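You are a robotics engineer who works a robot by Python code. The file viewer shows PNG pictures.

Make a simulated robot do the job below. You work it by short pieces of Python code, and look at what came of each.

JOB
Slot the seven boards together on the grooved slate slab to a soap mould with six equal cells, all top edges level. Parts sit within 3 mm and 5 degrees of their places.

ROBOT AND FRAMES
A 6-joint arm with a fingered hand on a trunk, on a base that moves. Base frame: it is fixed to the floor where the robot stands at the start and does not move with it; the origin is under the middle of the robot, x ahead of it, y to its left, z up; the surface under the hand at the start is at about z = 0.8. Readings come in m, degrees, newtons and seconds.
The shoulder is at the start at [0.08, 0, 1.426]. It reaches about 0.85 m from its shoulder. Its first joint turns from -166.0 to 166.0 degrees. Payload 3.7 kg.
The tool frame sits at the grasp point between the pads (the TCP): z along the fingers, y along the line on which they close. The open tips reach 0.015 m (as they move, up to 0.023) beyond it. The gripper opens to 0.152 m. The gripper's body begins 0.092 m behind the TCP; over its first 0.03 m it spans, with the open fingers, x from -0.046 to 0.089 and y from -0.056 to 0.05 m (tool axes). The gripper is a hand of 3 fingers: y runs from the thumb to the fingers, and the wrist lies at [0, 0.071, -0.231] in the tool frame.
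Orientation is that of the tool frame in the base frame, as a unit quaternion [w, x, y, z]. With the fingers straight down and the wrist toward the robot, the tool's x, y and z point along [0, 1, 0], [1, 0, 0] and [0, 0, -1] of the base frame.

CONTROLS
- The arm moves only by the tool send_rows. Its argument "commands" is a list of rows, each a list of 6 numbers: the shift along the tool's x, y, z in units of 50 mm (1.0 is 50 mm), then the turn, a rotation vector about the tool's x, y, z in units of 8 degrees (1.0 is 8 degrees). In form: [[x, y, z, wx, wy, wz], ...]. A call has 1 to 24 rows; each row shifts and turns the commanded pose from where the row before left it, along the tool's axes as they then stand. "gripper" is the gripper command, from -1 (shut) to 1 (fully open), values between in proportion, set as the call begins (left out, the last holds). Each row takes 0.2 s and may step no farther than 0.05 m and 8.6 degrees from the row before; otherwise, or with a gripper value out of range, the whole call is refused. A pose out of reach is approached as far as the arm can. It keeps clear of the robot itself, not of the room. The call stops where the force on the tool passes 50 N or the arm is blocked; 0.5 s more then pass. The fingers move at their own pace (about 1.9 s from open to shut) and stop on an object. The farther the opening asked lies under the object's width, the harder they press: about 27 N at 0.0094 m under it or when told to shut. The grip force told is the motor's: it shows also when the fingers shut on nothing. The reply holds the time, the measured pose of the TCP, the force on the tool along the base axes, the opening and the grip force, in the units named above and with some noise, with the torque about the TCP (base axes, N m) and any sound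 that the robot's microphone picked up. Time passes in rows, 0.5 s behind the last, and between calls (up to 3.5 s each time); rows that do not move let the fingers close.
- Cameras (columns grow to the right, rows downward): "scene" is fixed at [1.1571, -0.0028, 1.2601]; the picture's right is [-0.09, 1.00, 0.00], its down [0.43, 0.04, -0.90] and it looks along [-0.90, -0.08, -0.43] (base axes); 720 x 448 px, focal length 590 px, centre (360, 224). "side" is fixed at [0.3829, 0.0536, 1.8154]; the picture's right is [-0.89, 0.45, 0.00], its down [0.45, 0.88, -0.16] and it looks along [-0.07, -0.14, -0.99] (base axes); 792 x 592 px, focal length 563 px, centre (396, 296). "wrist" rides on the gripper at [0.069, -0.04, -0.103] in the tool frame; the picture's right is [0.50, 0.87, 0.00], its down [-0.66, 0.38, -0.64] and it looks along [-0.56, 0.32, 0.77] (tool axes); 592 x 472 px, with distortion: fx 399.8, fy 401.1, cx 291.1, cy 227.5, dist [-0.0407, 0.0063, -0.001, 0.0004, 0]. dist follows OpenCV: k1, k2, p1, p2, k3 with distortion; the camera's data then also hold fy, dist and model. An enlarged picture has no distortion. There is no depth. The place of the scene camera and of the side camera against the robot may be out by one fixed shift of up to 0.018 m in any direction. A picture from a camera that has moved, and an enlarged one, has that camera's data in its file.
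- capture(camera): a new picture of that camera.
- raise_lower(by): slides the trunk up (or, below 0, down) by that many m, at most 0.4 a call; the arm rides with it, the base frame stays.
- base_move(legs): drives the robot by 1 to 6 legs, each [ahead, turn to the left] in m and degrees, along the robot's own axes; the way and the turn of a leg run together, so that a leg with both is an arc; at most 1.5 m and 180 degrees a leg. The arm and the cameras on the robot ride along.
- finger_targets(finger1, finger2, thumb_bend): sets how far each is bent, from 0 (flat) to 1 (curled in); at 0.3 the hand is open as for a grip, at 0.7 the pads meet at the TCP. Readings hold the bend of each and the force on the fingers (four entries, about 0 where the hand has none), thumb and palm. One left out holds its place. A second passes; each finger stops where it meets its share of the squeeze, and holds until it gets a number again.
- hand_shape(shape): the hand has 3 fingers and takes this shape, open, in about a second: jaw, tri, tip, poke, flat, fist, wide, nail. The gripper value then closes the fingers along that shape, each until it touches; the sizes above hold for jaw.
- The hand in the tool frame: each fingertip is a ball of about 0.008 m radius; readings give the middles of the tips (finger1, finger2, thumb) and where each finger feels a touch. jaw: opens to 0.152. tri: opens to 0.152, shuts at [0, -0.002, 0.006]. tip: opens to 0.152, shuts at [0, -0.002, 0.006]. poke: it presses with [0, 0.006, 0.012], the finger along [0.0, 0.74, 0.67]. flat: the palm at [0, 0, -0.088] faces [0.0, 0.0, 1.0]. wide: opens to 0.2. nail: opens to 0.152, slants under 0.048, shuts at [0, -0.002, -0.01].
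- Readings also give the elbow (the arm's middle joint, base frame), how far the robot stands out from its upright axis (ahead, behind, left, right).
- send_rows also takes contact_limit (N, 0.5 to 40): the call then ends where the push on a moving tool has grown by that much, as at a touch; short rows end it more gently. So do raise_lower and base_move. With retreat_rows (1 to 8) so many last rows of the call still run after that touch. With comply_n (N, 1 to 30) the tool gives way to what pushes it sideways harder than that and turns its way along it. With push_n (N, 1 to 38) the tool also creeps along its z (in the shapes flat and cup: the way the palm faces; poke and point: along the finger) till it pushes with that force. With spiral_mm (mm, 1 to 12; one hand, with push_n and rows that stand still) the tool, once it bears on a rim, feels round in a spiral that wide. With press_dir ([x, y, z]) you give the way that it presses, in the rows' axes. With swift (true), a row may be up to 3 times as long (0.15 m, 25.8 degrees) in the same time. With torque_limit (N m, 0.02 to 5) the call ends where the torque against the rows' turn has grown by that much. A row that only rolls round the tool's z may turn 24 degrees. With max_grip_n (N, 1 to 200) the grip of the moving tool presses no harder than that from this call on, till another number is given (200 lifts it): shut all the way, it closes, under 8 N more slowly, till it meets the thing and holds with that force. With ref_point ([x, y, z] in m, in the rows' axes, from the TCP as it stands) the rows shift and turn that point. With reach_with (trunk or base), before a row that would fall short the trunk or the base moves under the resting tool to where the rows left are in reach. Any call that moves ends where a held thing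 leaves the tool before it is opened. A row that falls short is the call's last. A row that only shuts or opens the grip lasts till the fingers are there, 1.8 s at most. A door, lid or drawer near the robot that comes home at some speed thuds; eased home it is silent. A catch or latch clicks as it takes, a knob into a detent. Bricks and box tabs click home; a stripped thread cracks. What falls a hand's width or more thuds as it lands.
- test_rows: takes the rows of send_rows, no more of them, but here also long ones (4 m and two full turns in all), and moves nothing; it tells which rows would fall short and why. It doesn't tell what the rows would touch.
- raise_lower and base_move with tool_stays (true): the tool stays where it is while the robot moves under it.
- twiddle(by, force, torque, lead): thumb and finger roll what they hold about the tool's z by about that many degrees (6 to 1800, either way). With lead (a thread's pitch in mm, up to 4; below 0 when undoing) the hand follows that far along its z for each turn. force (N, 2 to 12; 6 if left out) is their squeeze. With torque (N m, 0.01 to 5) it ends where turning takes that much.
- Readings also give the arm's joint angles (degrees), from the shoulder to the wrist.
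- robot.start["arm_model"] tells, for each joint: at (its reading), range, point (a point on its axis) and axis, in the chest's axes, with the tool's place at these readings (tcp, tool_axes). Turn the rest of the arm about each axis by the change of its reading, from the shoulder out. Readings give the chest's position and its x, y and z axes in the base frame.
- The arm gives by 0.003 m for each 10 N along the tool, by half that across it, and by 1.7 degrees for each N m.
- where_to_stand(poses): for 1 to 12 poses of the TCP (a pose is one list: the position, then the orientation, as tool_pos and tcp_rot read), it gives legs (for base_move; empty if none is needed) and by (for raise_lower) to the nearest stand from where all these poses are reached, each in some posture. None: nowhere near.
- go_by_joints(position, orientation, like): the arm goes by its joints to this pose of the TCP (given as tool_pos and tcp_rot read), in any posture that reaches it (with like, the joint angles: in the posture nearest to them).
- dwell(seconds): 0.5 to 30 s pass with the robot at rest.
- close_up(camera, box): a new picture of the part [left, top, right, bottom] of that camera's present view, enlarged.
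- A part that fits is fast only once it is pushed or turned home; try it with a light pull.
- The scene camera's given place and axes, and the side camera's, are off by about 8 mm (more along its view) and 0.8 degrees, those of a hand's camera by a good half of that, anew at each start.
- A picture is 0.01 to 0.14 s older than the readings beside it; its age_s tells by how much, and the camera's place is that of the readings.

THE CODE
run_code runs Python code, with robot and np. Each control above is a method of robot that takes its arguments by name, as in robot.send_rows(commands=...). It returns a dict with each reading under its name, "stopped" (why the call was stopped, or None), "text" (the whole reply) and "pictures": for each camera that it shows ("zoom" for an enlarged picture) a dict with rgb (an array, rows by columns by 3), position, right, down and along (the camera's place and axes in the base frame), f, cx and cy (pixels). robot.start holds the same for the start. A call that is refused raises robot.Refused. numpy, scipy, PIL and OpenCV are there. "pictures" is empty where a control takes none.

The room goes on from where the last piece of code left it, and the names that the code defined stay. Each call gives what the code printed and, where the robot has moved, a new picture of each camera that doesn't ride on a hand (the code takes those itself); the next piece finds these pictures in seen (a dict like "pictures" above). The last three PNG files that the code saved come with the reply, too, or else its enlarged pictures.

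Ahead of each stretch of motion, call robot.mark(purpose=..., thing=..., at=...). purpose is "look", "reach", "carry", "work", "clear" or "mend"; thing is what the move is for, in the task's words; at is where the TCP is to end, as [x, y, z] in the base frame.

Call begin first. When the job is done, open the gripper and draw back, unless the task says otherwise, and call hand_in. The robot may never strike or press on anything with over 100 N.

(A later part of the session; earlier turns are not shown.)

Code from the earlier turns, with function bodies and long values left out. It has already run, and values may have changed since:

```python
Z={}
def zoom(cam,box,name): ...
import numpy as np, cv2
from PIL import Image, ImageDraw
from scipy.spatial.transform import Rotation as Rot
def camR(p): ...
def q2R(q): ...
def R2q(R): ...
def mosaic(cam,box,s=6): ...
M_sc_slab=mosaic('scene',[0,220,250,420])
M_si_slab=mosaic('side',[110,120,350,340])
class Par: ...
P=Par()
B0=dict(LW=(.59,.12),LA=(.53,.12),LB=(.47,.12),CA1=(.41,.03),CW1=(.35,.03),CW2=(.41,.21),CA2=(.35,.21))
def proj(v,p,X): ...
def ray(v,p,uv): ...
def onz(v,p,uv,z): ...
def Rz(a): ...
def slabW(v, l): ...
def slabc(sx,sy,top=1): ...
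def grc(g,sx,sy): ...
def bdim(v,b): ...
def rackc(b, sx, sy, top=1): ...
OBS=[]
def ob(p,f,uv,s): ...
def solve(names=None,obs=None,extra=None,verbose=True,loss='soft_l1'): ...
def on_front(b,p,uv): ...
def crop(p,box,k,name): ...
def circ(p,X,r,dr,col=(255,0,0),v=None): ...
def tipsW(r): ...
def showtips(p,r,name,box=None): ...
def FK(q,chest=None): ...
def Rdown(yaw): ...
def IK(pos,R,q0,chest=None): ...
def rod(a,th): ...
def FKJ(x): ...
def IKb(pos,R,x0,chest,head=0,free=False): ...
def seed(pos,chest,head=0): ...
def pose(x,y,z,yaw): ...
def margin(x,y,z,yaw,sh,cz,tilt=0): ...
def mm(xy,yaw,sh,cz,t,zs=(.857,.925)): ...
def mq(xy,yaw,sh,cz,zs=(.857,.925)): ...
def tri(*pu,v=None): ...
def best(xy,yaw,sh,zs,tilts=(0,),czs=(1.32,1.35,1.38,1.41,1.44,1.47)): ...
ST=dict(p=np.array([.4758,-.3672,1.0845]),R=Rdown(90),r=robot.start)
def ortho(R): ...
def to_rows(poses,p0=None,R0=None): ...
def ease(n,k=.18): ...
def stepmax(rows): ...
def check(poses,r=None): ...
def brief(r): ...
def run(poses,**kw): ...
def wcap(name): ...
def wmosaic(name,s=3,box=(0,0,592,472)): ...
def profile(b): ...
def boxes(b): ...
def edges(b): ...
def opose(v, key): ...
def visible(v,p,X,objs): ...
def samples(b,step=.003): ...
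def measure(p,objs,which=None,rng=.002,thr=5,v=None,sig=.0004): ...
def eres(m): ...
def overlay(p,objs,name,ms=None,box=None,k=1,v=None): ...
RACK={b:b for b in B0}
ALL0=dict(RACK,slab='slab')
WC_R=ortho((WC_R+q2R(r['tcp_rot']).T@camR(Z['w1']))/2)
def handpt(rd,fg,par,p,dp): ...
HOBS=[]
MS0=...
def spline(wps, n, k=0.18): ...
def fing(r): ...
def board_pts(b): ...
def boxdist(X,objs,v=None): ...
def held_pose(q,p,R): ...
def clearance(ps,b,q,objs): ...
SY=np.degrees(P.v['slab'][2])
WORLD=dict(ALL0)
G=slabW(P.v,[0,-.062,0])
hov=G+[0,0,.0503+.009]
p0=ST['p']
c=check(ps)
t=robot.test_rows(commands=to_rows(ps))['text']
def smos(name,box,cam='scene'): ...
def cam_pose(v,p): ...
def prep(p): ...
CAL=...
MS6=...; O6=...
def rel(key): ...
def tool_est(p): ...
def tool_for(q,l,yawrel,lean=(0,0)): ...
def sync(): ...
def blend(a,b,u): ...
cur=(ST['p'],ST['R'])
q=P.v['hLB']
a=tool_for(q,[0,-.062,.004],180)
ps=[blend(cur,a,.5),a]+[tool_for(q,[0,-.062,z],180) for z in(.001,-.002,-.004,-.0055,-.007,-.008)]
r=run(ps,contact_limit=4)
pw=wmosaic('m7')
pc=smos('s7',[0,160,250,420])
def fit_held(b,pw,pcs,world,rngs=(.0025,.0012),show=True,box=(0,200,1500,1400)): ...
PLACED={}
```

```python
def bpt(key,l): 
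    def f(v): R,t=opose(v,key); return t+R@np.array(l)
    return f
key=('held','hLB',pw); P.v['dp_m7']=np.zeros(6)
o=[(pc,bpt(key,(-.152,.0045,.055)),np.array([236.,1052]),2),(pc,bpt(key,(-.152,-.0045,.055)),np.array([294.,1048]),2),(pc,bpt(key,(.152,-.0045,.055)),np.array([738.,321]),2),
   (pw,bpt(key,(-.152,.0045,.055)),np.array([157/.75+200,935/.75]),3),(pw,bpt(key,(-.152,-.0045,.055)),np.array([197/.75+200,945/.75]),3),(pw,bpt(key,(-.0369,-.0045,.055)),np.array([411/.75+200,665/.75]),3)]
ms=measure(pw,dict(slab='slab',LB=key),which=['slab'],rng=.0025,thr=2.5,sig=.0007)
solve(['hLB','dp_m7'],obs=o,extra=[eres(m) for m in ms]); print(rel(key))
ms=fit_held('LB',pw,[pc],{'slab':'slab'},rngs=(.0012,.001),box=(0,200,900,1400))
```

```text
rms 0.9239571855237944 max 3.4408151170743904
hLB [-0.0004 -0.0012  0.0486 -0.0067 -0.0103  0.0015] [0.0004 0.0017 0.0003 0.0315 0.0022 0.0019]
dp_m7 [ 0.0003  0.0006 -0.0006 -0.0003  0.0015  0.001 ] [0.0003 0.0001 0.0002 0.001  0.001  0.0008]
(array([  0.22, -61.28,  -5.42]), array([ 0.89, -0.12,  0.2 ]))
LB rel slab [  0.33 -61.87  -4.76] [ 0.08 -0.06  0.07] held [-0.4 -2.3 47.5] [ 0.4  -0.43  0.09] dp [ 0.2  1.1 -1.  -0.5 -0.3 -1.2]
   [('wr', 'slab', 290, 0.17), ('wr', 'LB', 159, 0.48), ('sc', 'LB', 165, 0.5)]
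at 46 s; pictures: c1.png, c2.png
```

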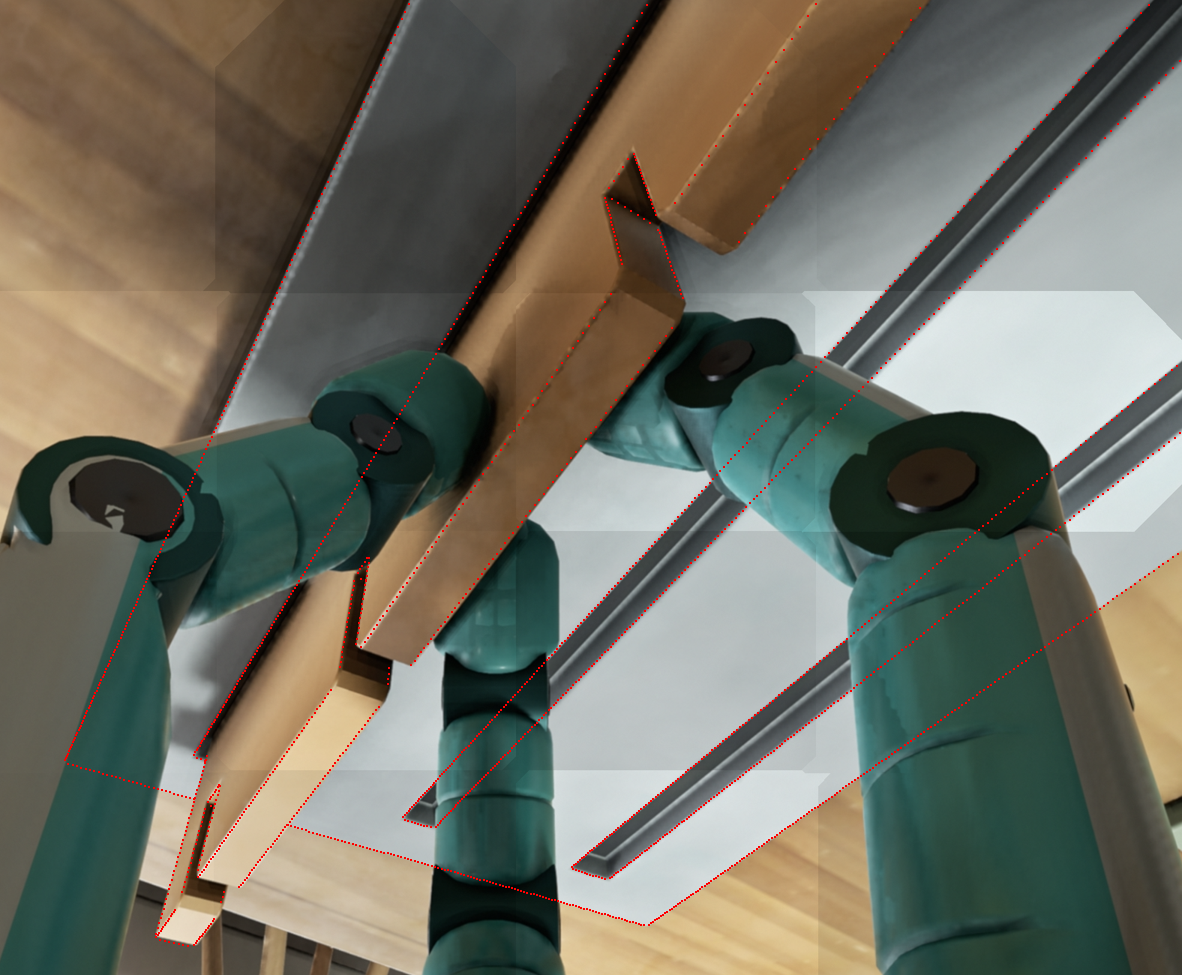

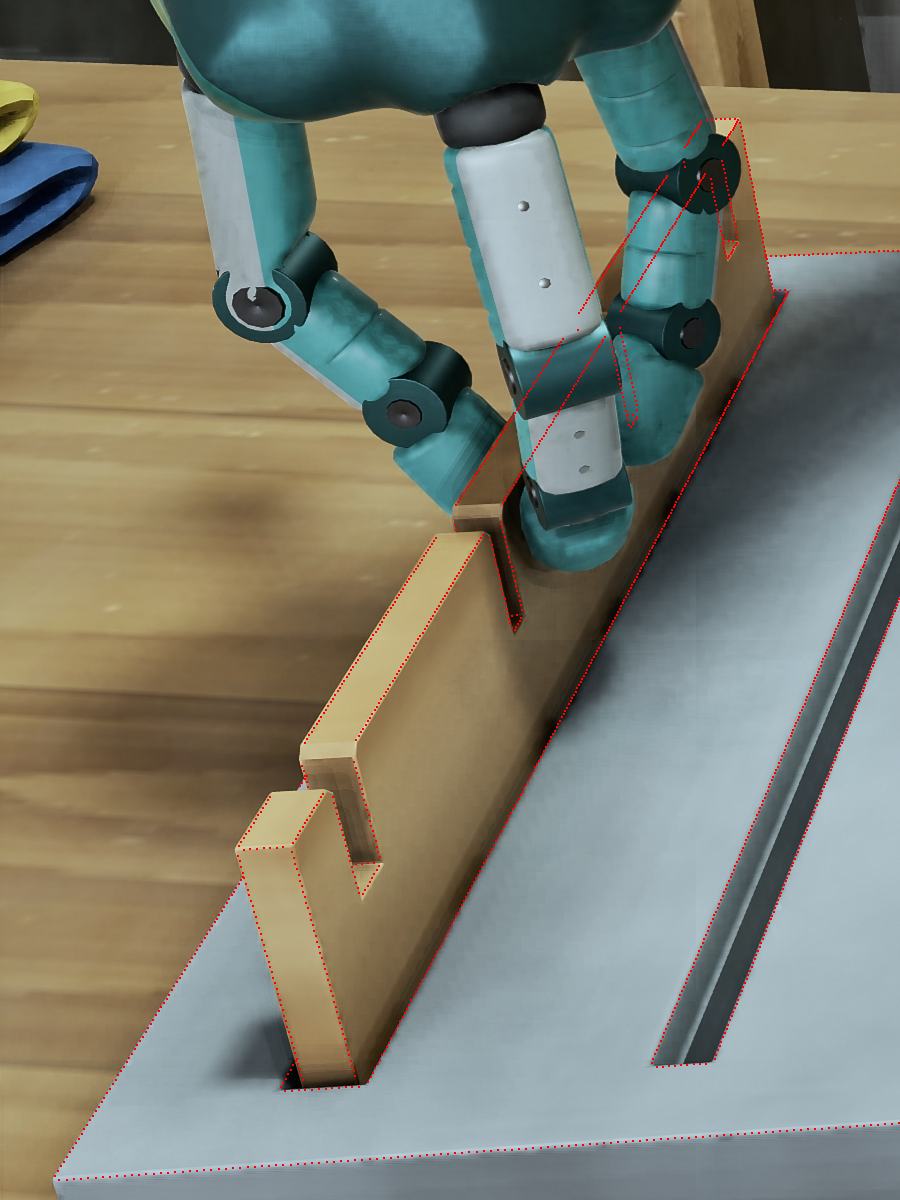

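```python
Rs,ts=opose(P.v,'slab')
crop(M_si_slab,[1200,440,1300,540],8,'c1')
for a,b in [((1233.3,134.2),(1240,486)),((1269.2,132.8),(1258,510))]:
    X,e=tri((M_sc_slab,a),(M_si_slab,b)); print(Rs.T@(X-ts)*1000,e)
pd=smos('d7',[110,170,260,280],'side'); pd['dp']='dp_m7'; prep(pd)
overlay(pd,dict(slab='slab',LB=key),'c2')
a=cv2.resize(Z['m6']['rgb'][150:1300,350:1250],None,fx=.9,fy=.9); b=cv2.resize(Z['m7']['rgb'][150:1300,350:1250],None,fx=.9,fy=.9); Image.fromarray(np.hstack([a,b])).save('c3.png')
```

```text
[-151.4632   57.1727   -5.4487] [np.float64(0.0002), np.float64(0.0002)]
[-151.2478   66.4756   -5.4643] [np.float64(0.0001), np.float64(0.0001)]
at 46 s; pictures: c1.png, c2.png, c3.png
```

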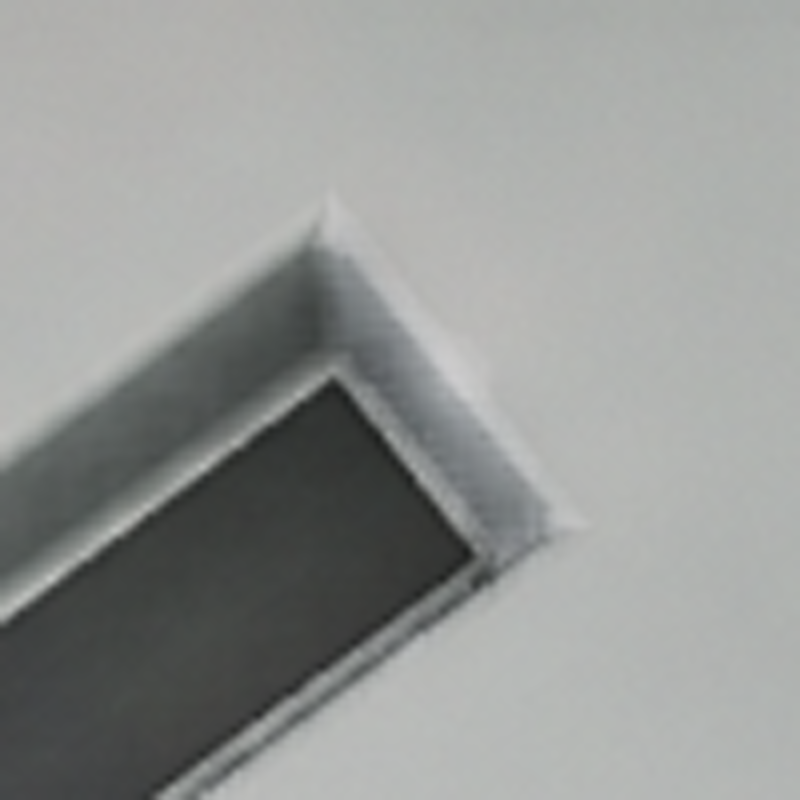

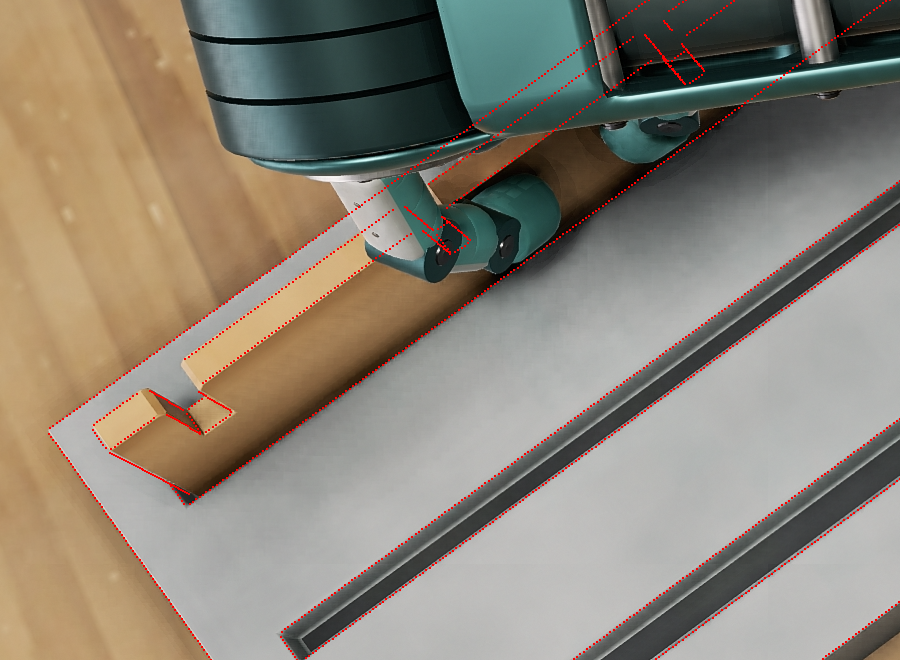

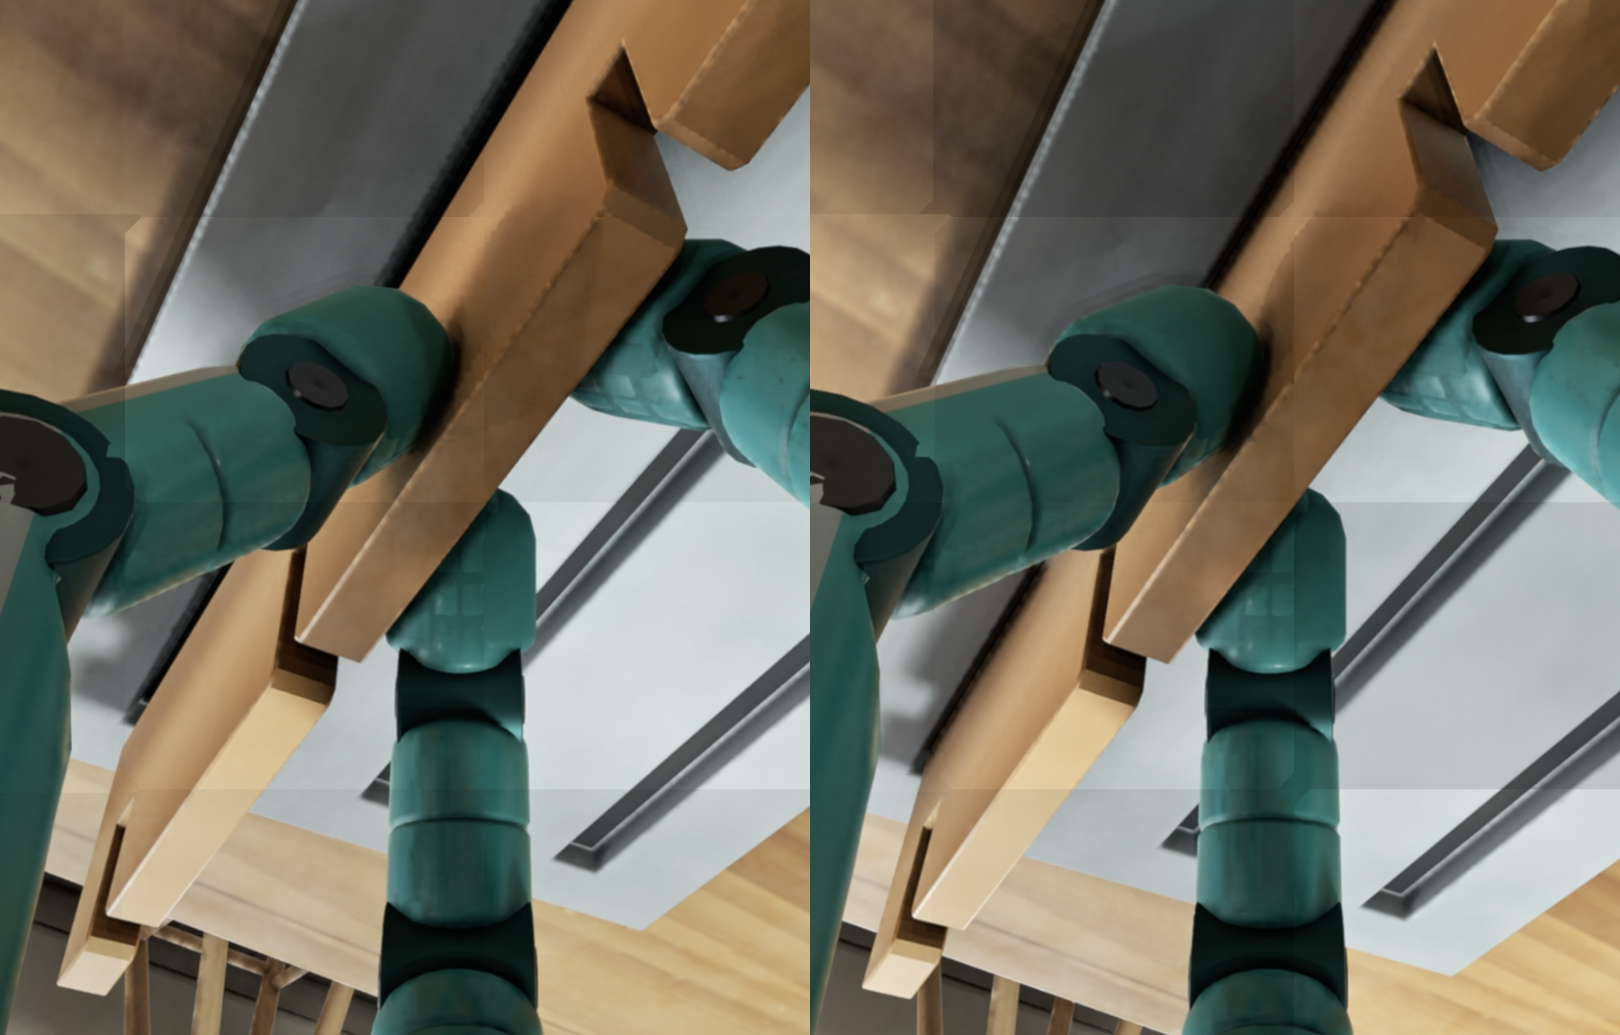

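```python
Rb,tb=opose(P.v,key); P.add('pLB',[0,-.062,-.0055,0,0,np.pi],[.002,.002,.001,.1,.01,.01]); PLACED['LB']='pLB'; WORLD['LB']='pLB'
robot.mark(purpose='clear',thing='first long wooden board',at=(ST['p']+[0,0,.04]).tolist())
r=robot.finger_targets(finger1=.575,finger2=.575,thumb_bend=.63); ST['r']=r; fing(r); sync()
def yaw_of(R,near): a=np.degrees(np.arctan2(R[1,0],R[0,0])); return a+360*np.round((near-a)/360)
def from_cur(ps,k=5):
    # fade the present lean of the tool out over the first rows
    y=yaw_of(ST['R'],0); E=Rot.from_matrix(Rdown(y).T@ST['R']).as_rotvec()
    return [(p,R@Rot.from_rotvec(E*np.clip(1-(i-2)/k,0,1)).as_matrix()) for i,(p,R) in enumerate(ps)]
p0=ST['p']; y0=yaw_of(ST['R'],191); gW=np.array([P.v['LW'][0]-.0008,P.v['LW'][1],.8595]); hv=gW+[0,0,.035]
ps=from_cur(spline([(p0,y0),(p0+[0,0,.028],y0),(p0+[0,.035,.052],y0+3),((.52,-.12,.925),235),(hv+[0,-.035,.018],267),(hv,270)],20,.22))
print(stepmax(to_rows(ps))); t=robot.test_rows(commands=to_rows(ps))['text']; print(t); assert t.startswith('every row')
robot.mark(purpose='reach',thing='long white board',at=gW.tolist())
r=run(ps); fing(r)
pw=wmosaic('m8'); prep(pw); pc=smos('s8',[0,200,250,420]); prep(pc); pd=smos('d8',[110,120,350,340],'side'); prep(pd)
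def fit_placed(pics,rngs=(.002,.001),names=None):
    O=dict(slab='slab',**PLACED); names=names or list(PLACED)
    for rng in rngs:
        ms=[m for p in pics for m in measure(p,O,which=names,rng=rng,sig=.0007,thr=3)]
        solve([PLACED[k] for k in names],obs=[],extra=[eres(m) for m in ms],verbose=False)
    for k in names: print('  ',k,*rel(PLACED[k]))
    print('  ',[(m['p']['cam'][:2],m['b'],len(m['A']),round(float(np.median(np.abs(eres(m)(P.v)))),2)) for m in ms]); return ms
MS8=fit_placed([pc,pd]); overlay(pc,dict(slab='slab',**PLACED),'c2'); overlay(pw,{k:v for k,v in WORLD.items() if k not in PLACED},'c1',k=.6)
```

```text
bend [0.57, 0.57, 0.62] ff [0.0, 0.0, 0.0, 0.0, 0.0, 0.1] tips [[0.0284, 0.0153, 0.006], [-0.0284, 0.016, 0.0072], [0.0005, -0.022, 0.0059]] touch None
(np.float64(34.715047069328655), np.float64(6.408531018112647))
every row is in reach
fingertips at the last pose, as now bent (base frame): [[0.496, 0.074, 0.891], [0.496, 0.13, 0.89], [0.534, 0.102, 0.891]]
t 51.4 stop None pos [0.5132, 0.1034, 0.8967] yaw -90.32 z [ 0.0014  0.0071 -1.    ] F [0.3, 0.1, 0.5] T [0.01, 0.0, 0.05] open 0.0319 gf 0.0
   q [-63.2, 21.6, 0.0, 77.1, -33.8, -76.9, -120.8] chest [0.1348, -0.2457, 1.4266] err mm [ 2.5 -0.5  2.2] deg [ 0.41 -0.08 -0.32]
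   bend [0.57, 0.57, 0.63] ff [0.0, 0.0, 0.1, 0.0, 0.0, 0.1] tips [[0.0284, 0.0153, 0.006], [-0.0285, 0.0163, 0.0064], [0.0005, -0.0204, 0.006]] touch None
   LB [ -0.27 -62.43  -4.67] [-0.59  0.02  0.08]
   [('sc', 'LB', 290, 0.45), ('si', 'LB', 305, 0.51)]
at 51 s; pictures: scene, side, c2.png, c1.png
```

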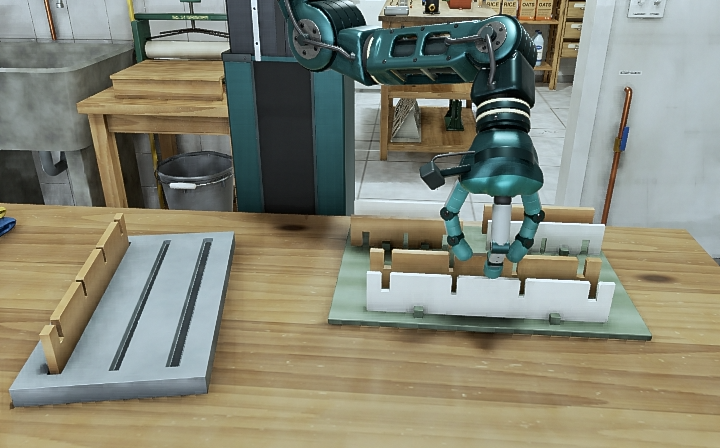

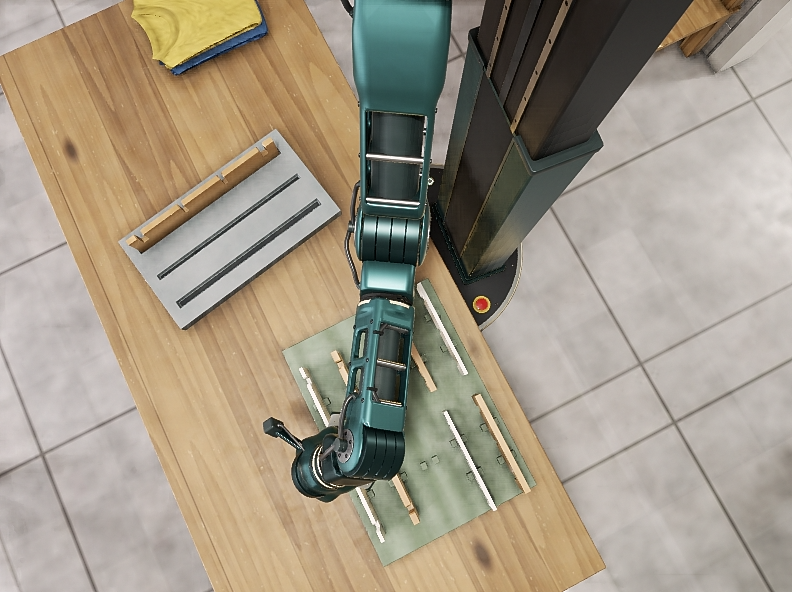

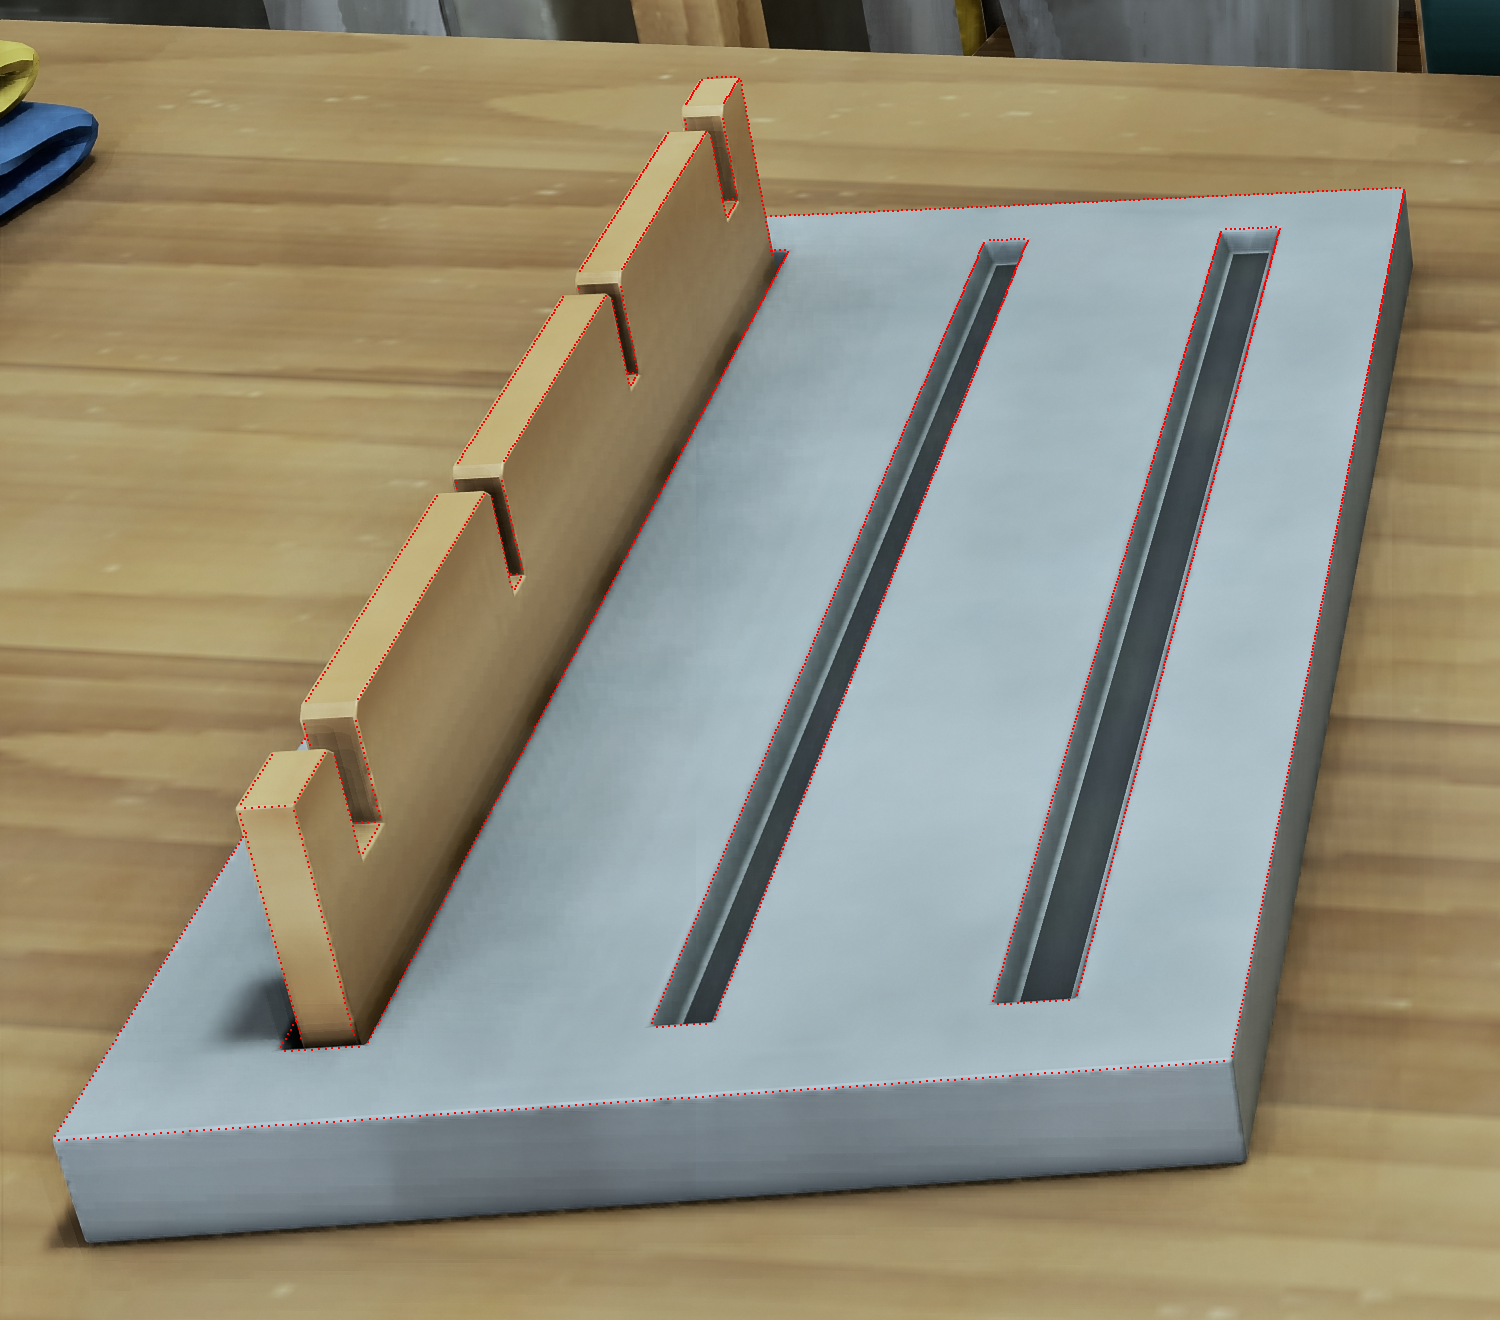

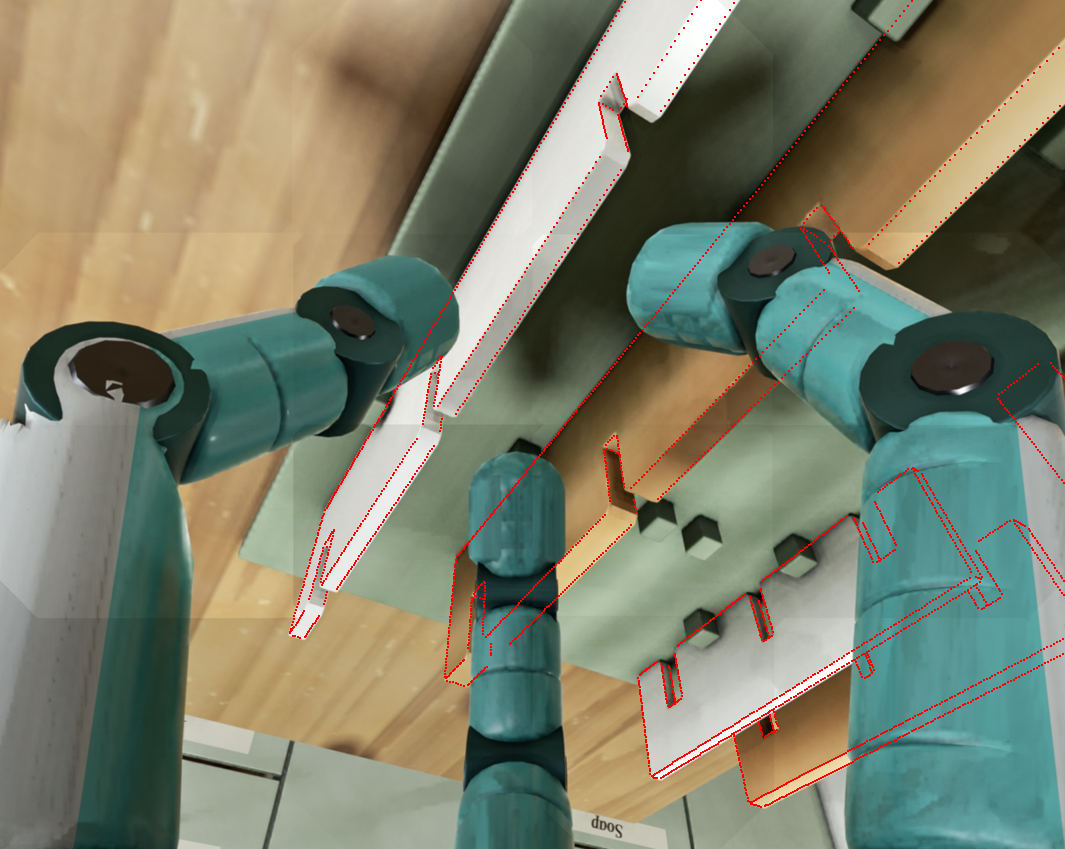

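```python
import re, ast
def cmd_pose():
    tips=np.array(ST['r']['fingertips']); A=[];B=[]
    for d in [(1.2,.013,0),(-1.2,.021,.007),(.017,1.2,-.011),(.009,-1.2,.004),(0,.006,-1.2),(.0003,.0007,.0004)]:
        t=robot.test_rows(commands=[[d[0]/.05,d[1]/.05,d[2]/.05,0,0,0]])['text']
        B+=ast.literal_eval(re.search(r'base frame\): (\[\[.*\]\])',t).group(1)); A+=list(tips+np.array(d))
    A=np.array(A);B=np.array(B); R=ortho((B-B.mean(0)).T@(A-A.mean(0))); return B.mean(0)-R@A.mean(0),R
def track():
    pc_,Rc_=cmd_pose(); sync(); 
    print('measured - commanded',np.round((ST['p']-pc_)*1000,1),np.round(np.degrees(Rot.from_matrix(ST['R']@Rc_.T).as_rotvec()),2)); return pc_,Rc_
track()
RK={k:v for k,v in WORLD.items() if k not in PLACED and k!='slab'}
ms=measure(pw,RK,rng=.0015,sig=.001,thr=3); solve(['dp_m8'],obs=[],extra=[eres(m) for m in ms])
ST['p'],ST['R']=tool_est(pw); cur=(ST['p'],ST['R']); yw=np.degrees(P.v['LW'][2])+180
a=(gW+[0,0,.018],Rdown(yw))
ps=[blend(cur,a,.2),blend(cur,a,.6),a,(gW+[0,0,.009],a[1]),(gW+[0,0,.003],a[1]),(gW,a[1])]
r=run(ps); track()
```

```text
measured - commanded [ 0.8  0.7 -0. ] [ 0.22 -0.04 -0.03]
rms 0.35940289641928413 max 1.362267641658124
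dp_m8 [ 0.      0.0002 -0.0005 -0.0016  0.0015 -0.0007] [0.0001 0.0002 0.0002 0.0011 0.001  0.0005]
t 52.8 stop None pos [0.511, 0.1033, 0.8596] yaw -89.84 z [ 0.     -0.0028 -1.    ] F [0.0, -0.9, 0.4] T [0.02, -0.01, 0.03] open 0.0319 gf 0.0
   q [-63.6, 21.9, 0.0, 68.8, -35.3, -70.6, -116.4] chest [0.1347, -0.2457, 1.4266] err mm [ 0.3 -0.6  0.1] deg [-0.16  0.    0.19]
measured - commanded [ 1.   0.6 -0.6] [0.09 0.04 0.23]
at 53 s; pictures: scene, side
```

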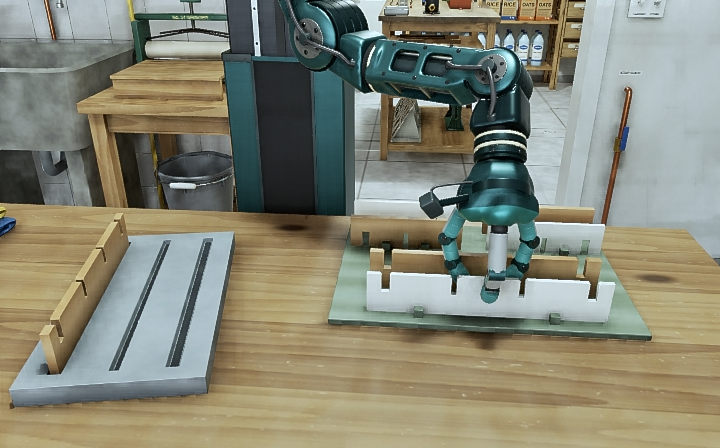

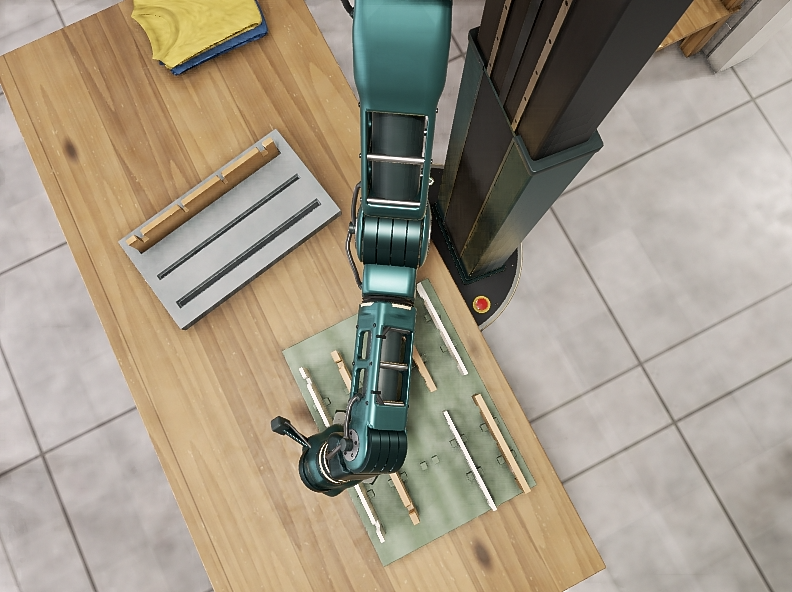

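```python
r=robot.finger_targets(finger1=.666,finger2=.666,thumb_bend=.735); ST['r']=r; brief(r); fing(r)
pw=wmosaic('m9'); prep(pw); pc=smos('s9',[350,240,630,335]); prep(pc); pc['dp']='dp_m9'
def init_held(b,pw,flip):
    R,t=opose(P.v,b); R=R@Rz(np.pi*flip); pt,Rt=tool_est(pw)
    q=np.r_[Rt.T@(t-pt),Rot.from_matrix(Rt.T@R@np.diag([1.,-1,-1])).as_rotvec()]; P.add('h'+b,q,[.001,.003,.001,.06,.01,.01]); print('init',np.round(q[:3]*1000,1),np.round(np.degrees(q[3:]),2))
def fit_in_rack(b,pw,pcs):
    O={k:v for k,v in WORLD.items() if k not in PLACED and k!='slab'}; O[b]=('held','h'+b,pw)
    for rng in(.002,.001):
        ms=measure(pw,O,rng=rng,sig=.001,thr=2.5)+[m for p in pcs for m in measure(p,O,which=[b],rng=rng,sig=.001,thr=3)]
        solve(['h'+b,pw['dp']],obs=[],extra=[eres(m) for m in ms],verbose=False)
    print('held',np.round(P.v['h'+b][:3]*1000,1),np.round(np.degrees(P.v['h'+b][3:]),2),'dp',np.round(P.v[pw['dp']]*1000,1)); overlay(pw,O,'c1',k=.6); return O
init_held('LW',pw,1); O=fit_in_rack('LW',pw,[pc]); overlay(pc,O,'c2')
```

```text
t 54.1 stop None pos [0.5094, 0.1032, 0.8614] yaw -89.84 z [ 0.     -0.0028 -1.    ] F [0.0, -0.6, 1.2] T [0.0, 0.02, 0.01] open 0.0115 gf 9.9
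   q [-63.6, 21.8, 0.0, 69.0, -35.2, -70.6, -116.4] chest [0.1345, -0.2458, 1.4266] err mm [-1.6 -0.1  1.8] deg [-0.15  0.01 -0.11]
   bend [0.62, 0.62, 0.71] ff [4.7, 5.1, 0.1, 0.0, 9.6, 0.1] tips [[0.0191, 0.0111, 0.008], [-0.0183, 0.0117, 0.0092], [0.0003, -0.0064, 0.0047]] touch [[0.0198, 0.0056, 0.0083], [-0.0185, 0.005, 0.008], [0.0004, -0.0014, 0.0061]]
init [-0.7 -2.  51.5] [-0.09  0.02  0.24]
held [ 0.1 -3.5 51.1] [ 1.23 -0.07 -0.01] dp [-0.8  0.7 -0.5 -1.4 -1.4 -1.5]
at 54 s; pictures: scene, side, c1.png, c2.png
```

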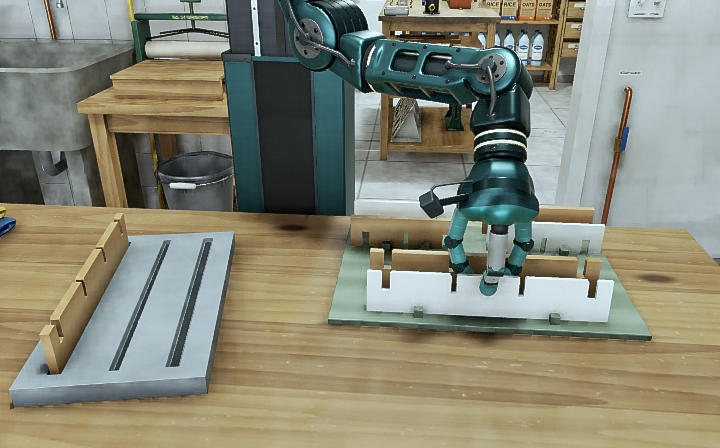

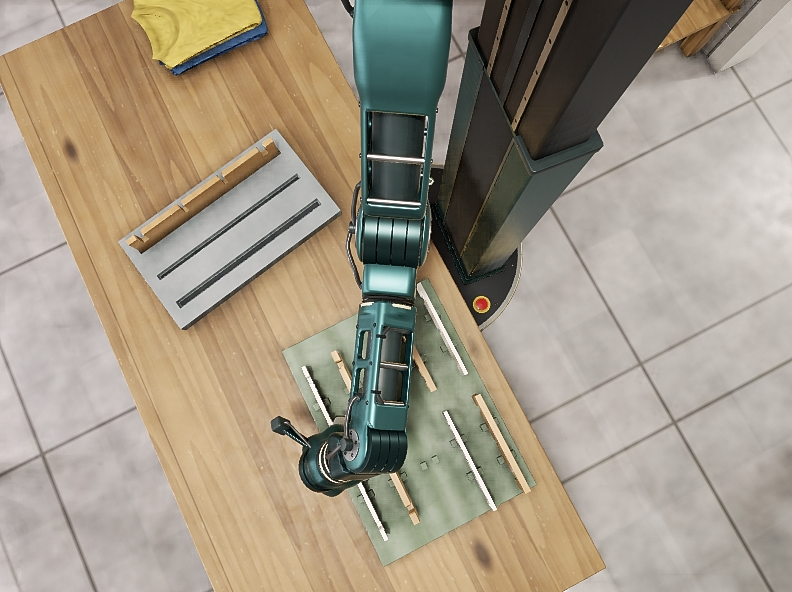

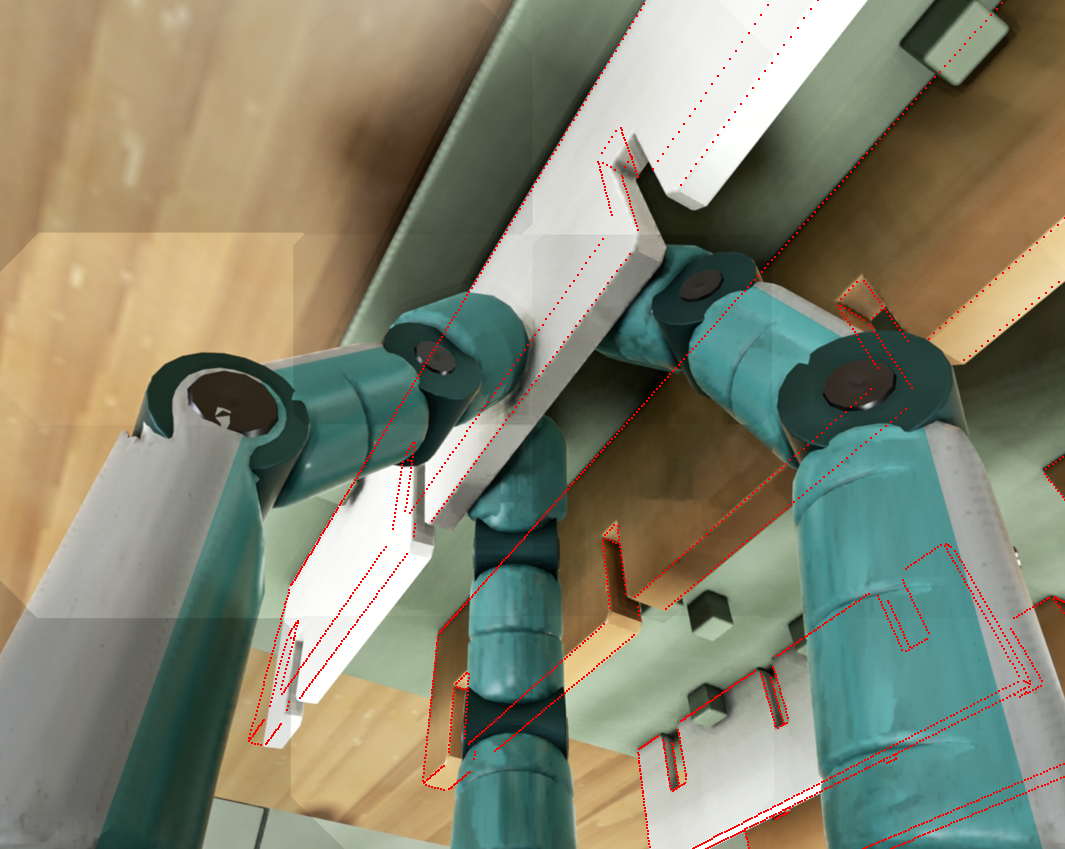

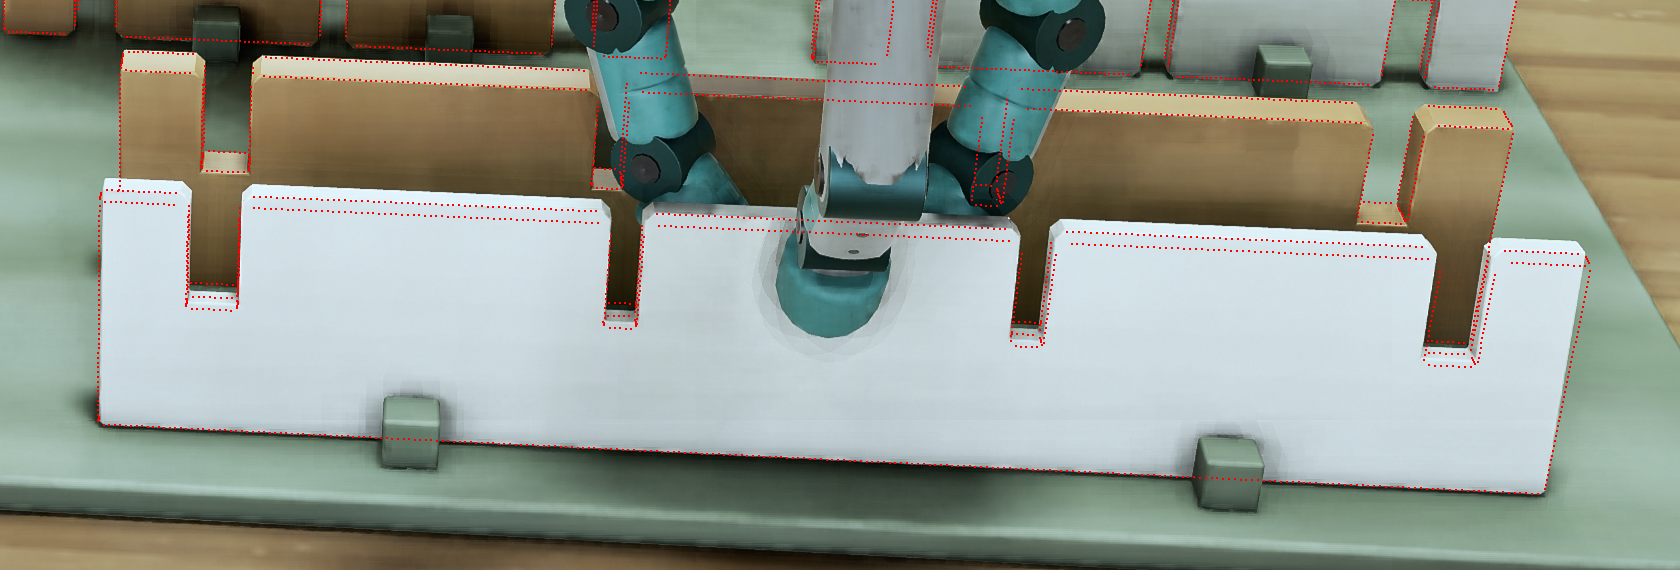

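```python
r=robot.finger_targets(finger1=.668,finger2=.668); ST['r']=r; brief(r); fing(r)
pw=wmosaic('m10'); prep(pw); pc=smos('s10',[350,240,630,335]); prep(pc); pc['dp']='dp_m10'
def init_from_touch(b,pw):
    # foot stays where it stood in the rack; the lean follows from the touch points
    init_held(b,pw,FLIP); q=P.v['h'+b]; T=np.array([t for t in pw['r']['touch']],float); yc=((T[0,1]+T[1,1])/2+T[2,1])/2; zc=T[:,2].mean()
    q[3]=np.arctan2(yc-q[1],q[2]-zc); P.prior['h'+b]=(q.copy(),P.prior['h'+b][1]); print('lean from touch',np.degrees(q[3]))
FLIP=1; init_from_touch('LW',pw); O=fit_in_rack('LW',pw,[pc]); overlay(pc,O,'c2')
```

```text
t 55.0 stop None pos [0.5094, 0.1032, 0.8613] yaw -89.84 z [ 0.     -0.0028 -1.    ] F [-0.8, 1.3, 0.7] T [-0.02, 0.02, -0.02] open 0.0105 gf 11.9
   q [-63.6, 21.8, 0.0, 69.0, -35.2, -70.6, -116.4] chest [0.1346, -0.2457, 1.4266] err mm [-1.6 -0.1  1.7] deg [-0.15  0.01 -0.11]
   bend [0.62, 0.63, 0.71] ff [5.9, 6.3, 0.1, 0.0, 11.9, 0.0] tips [[0.0174, 0.0112, 0.007], [-0.0174, 0.0115, 0.0076], [-0.0006, -0.0077, 0.0049]] touch [[0.0188, 0.0049, 0.0085], [-0.018, 0.005, 0.008], [-0.0002, -0.001, 0.0061]]
init [-0.7 -2.  51.4] [-0.08 -0.01  0.25]
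lean from touch 5.1512026354669365
held [ 0.  -3.8 50.9] [ 6.45 -0.14  0.1 ] dp [-0.6  0.9 -0.4 -1.9 -0.4 -0.5]
at 55 s; pictures: scene, side, c1.png, c2.png
```

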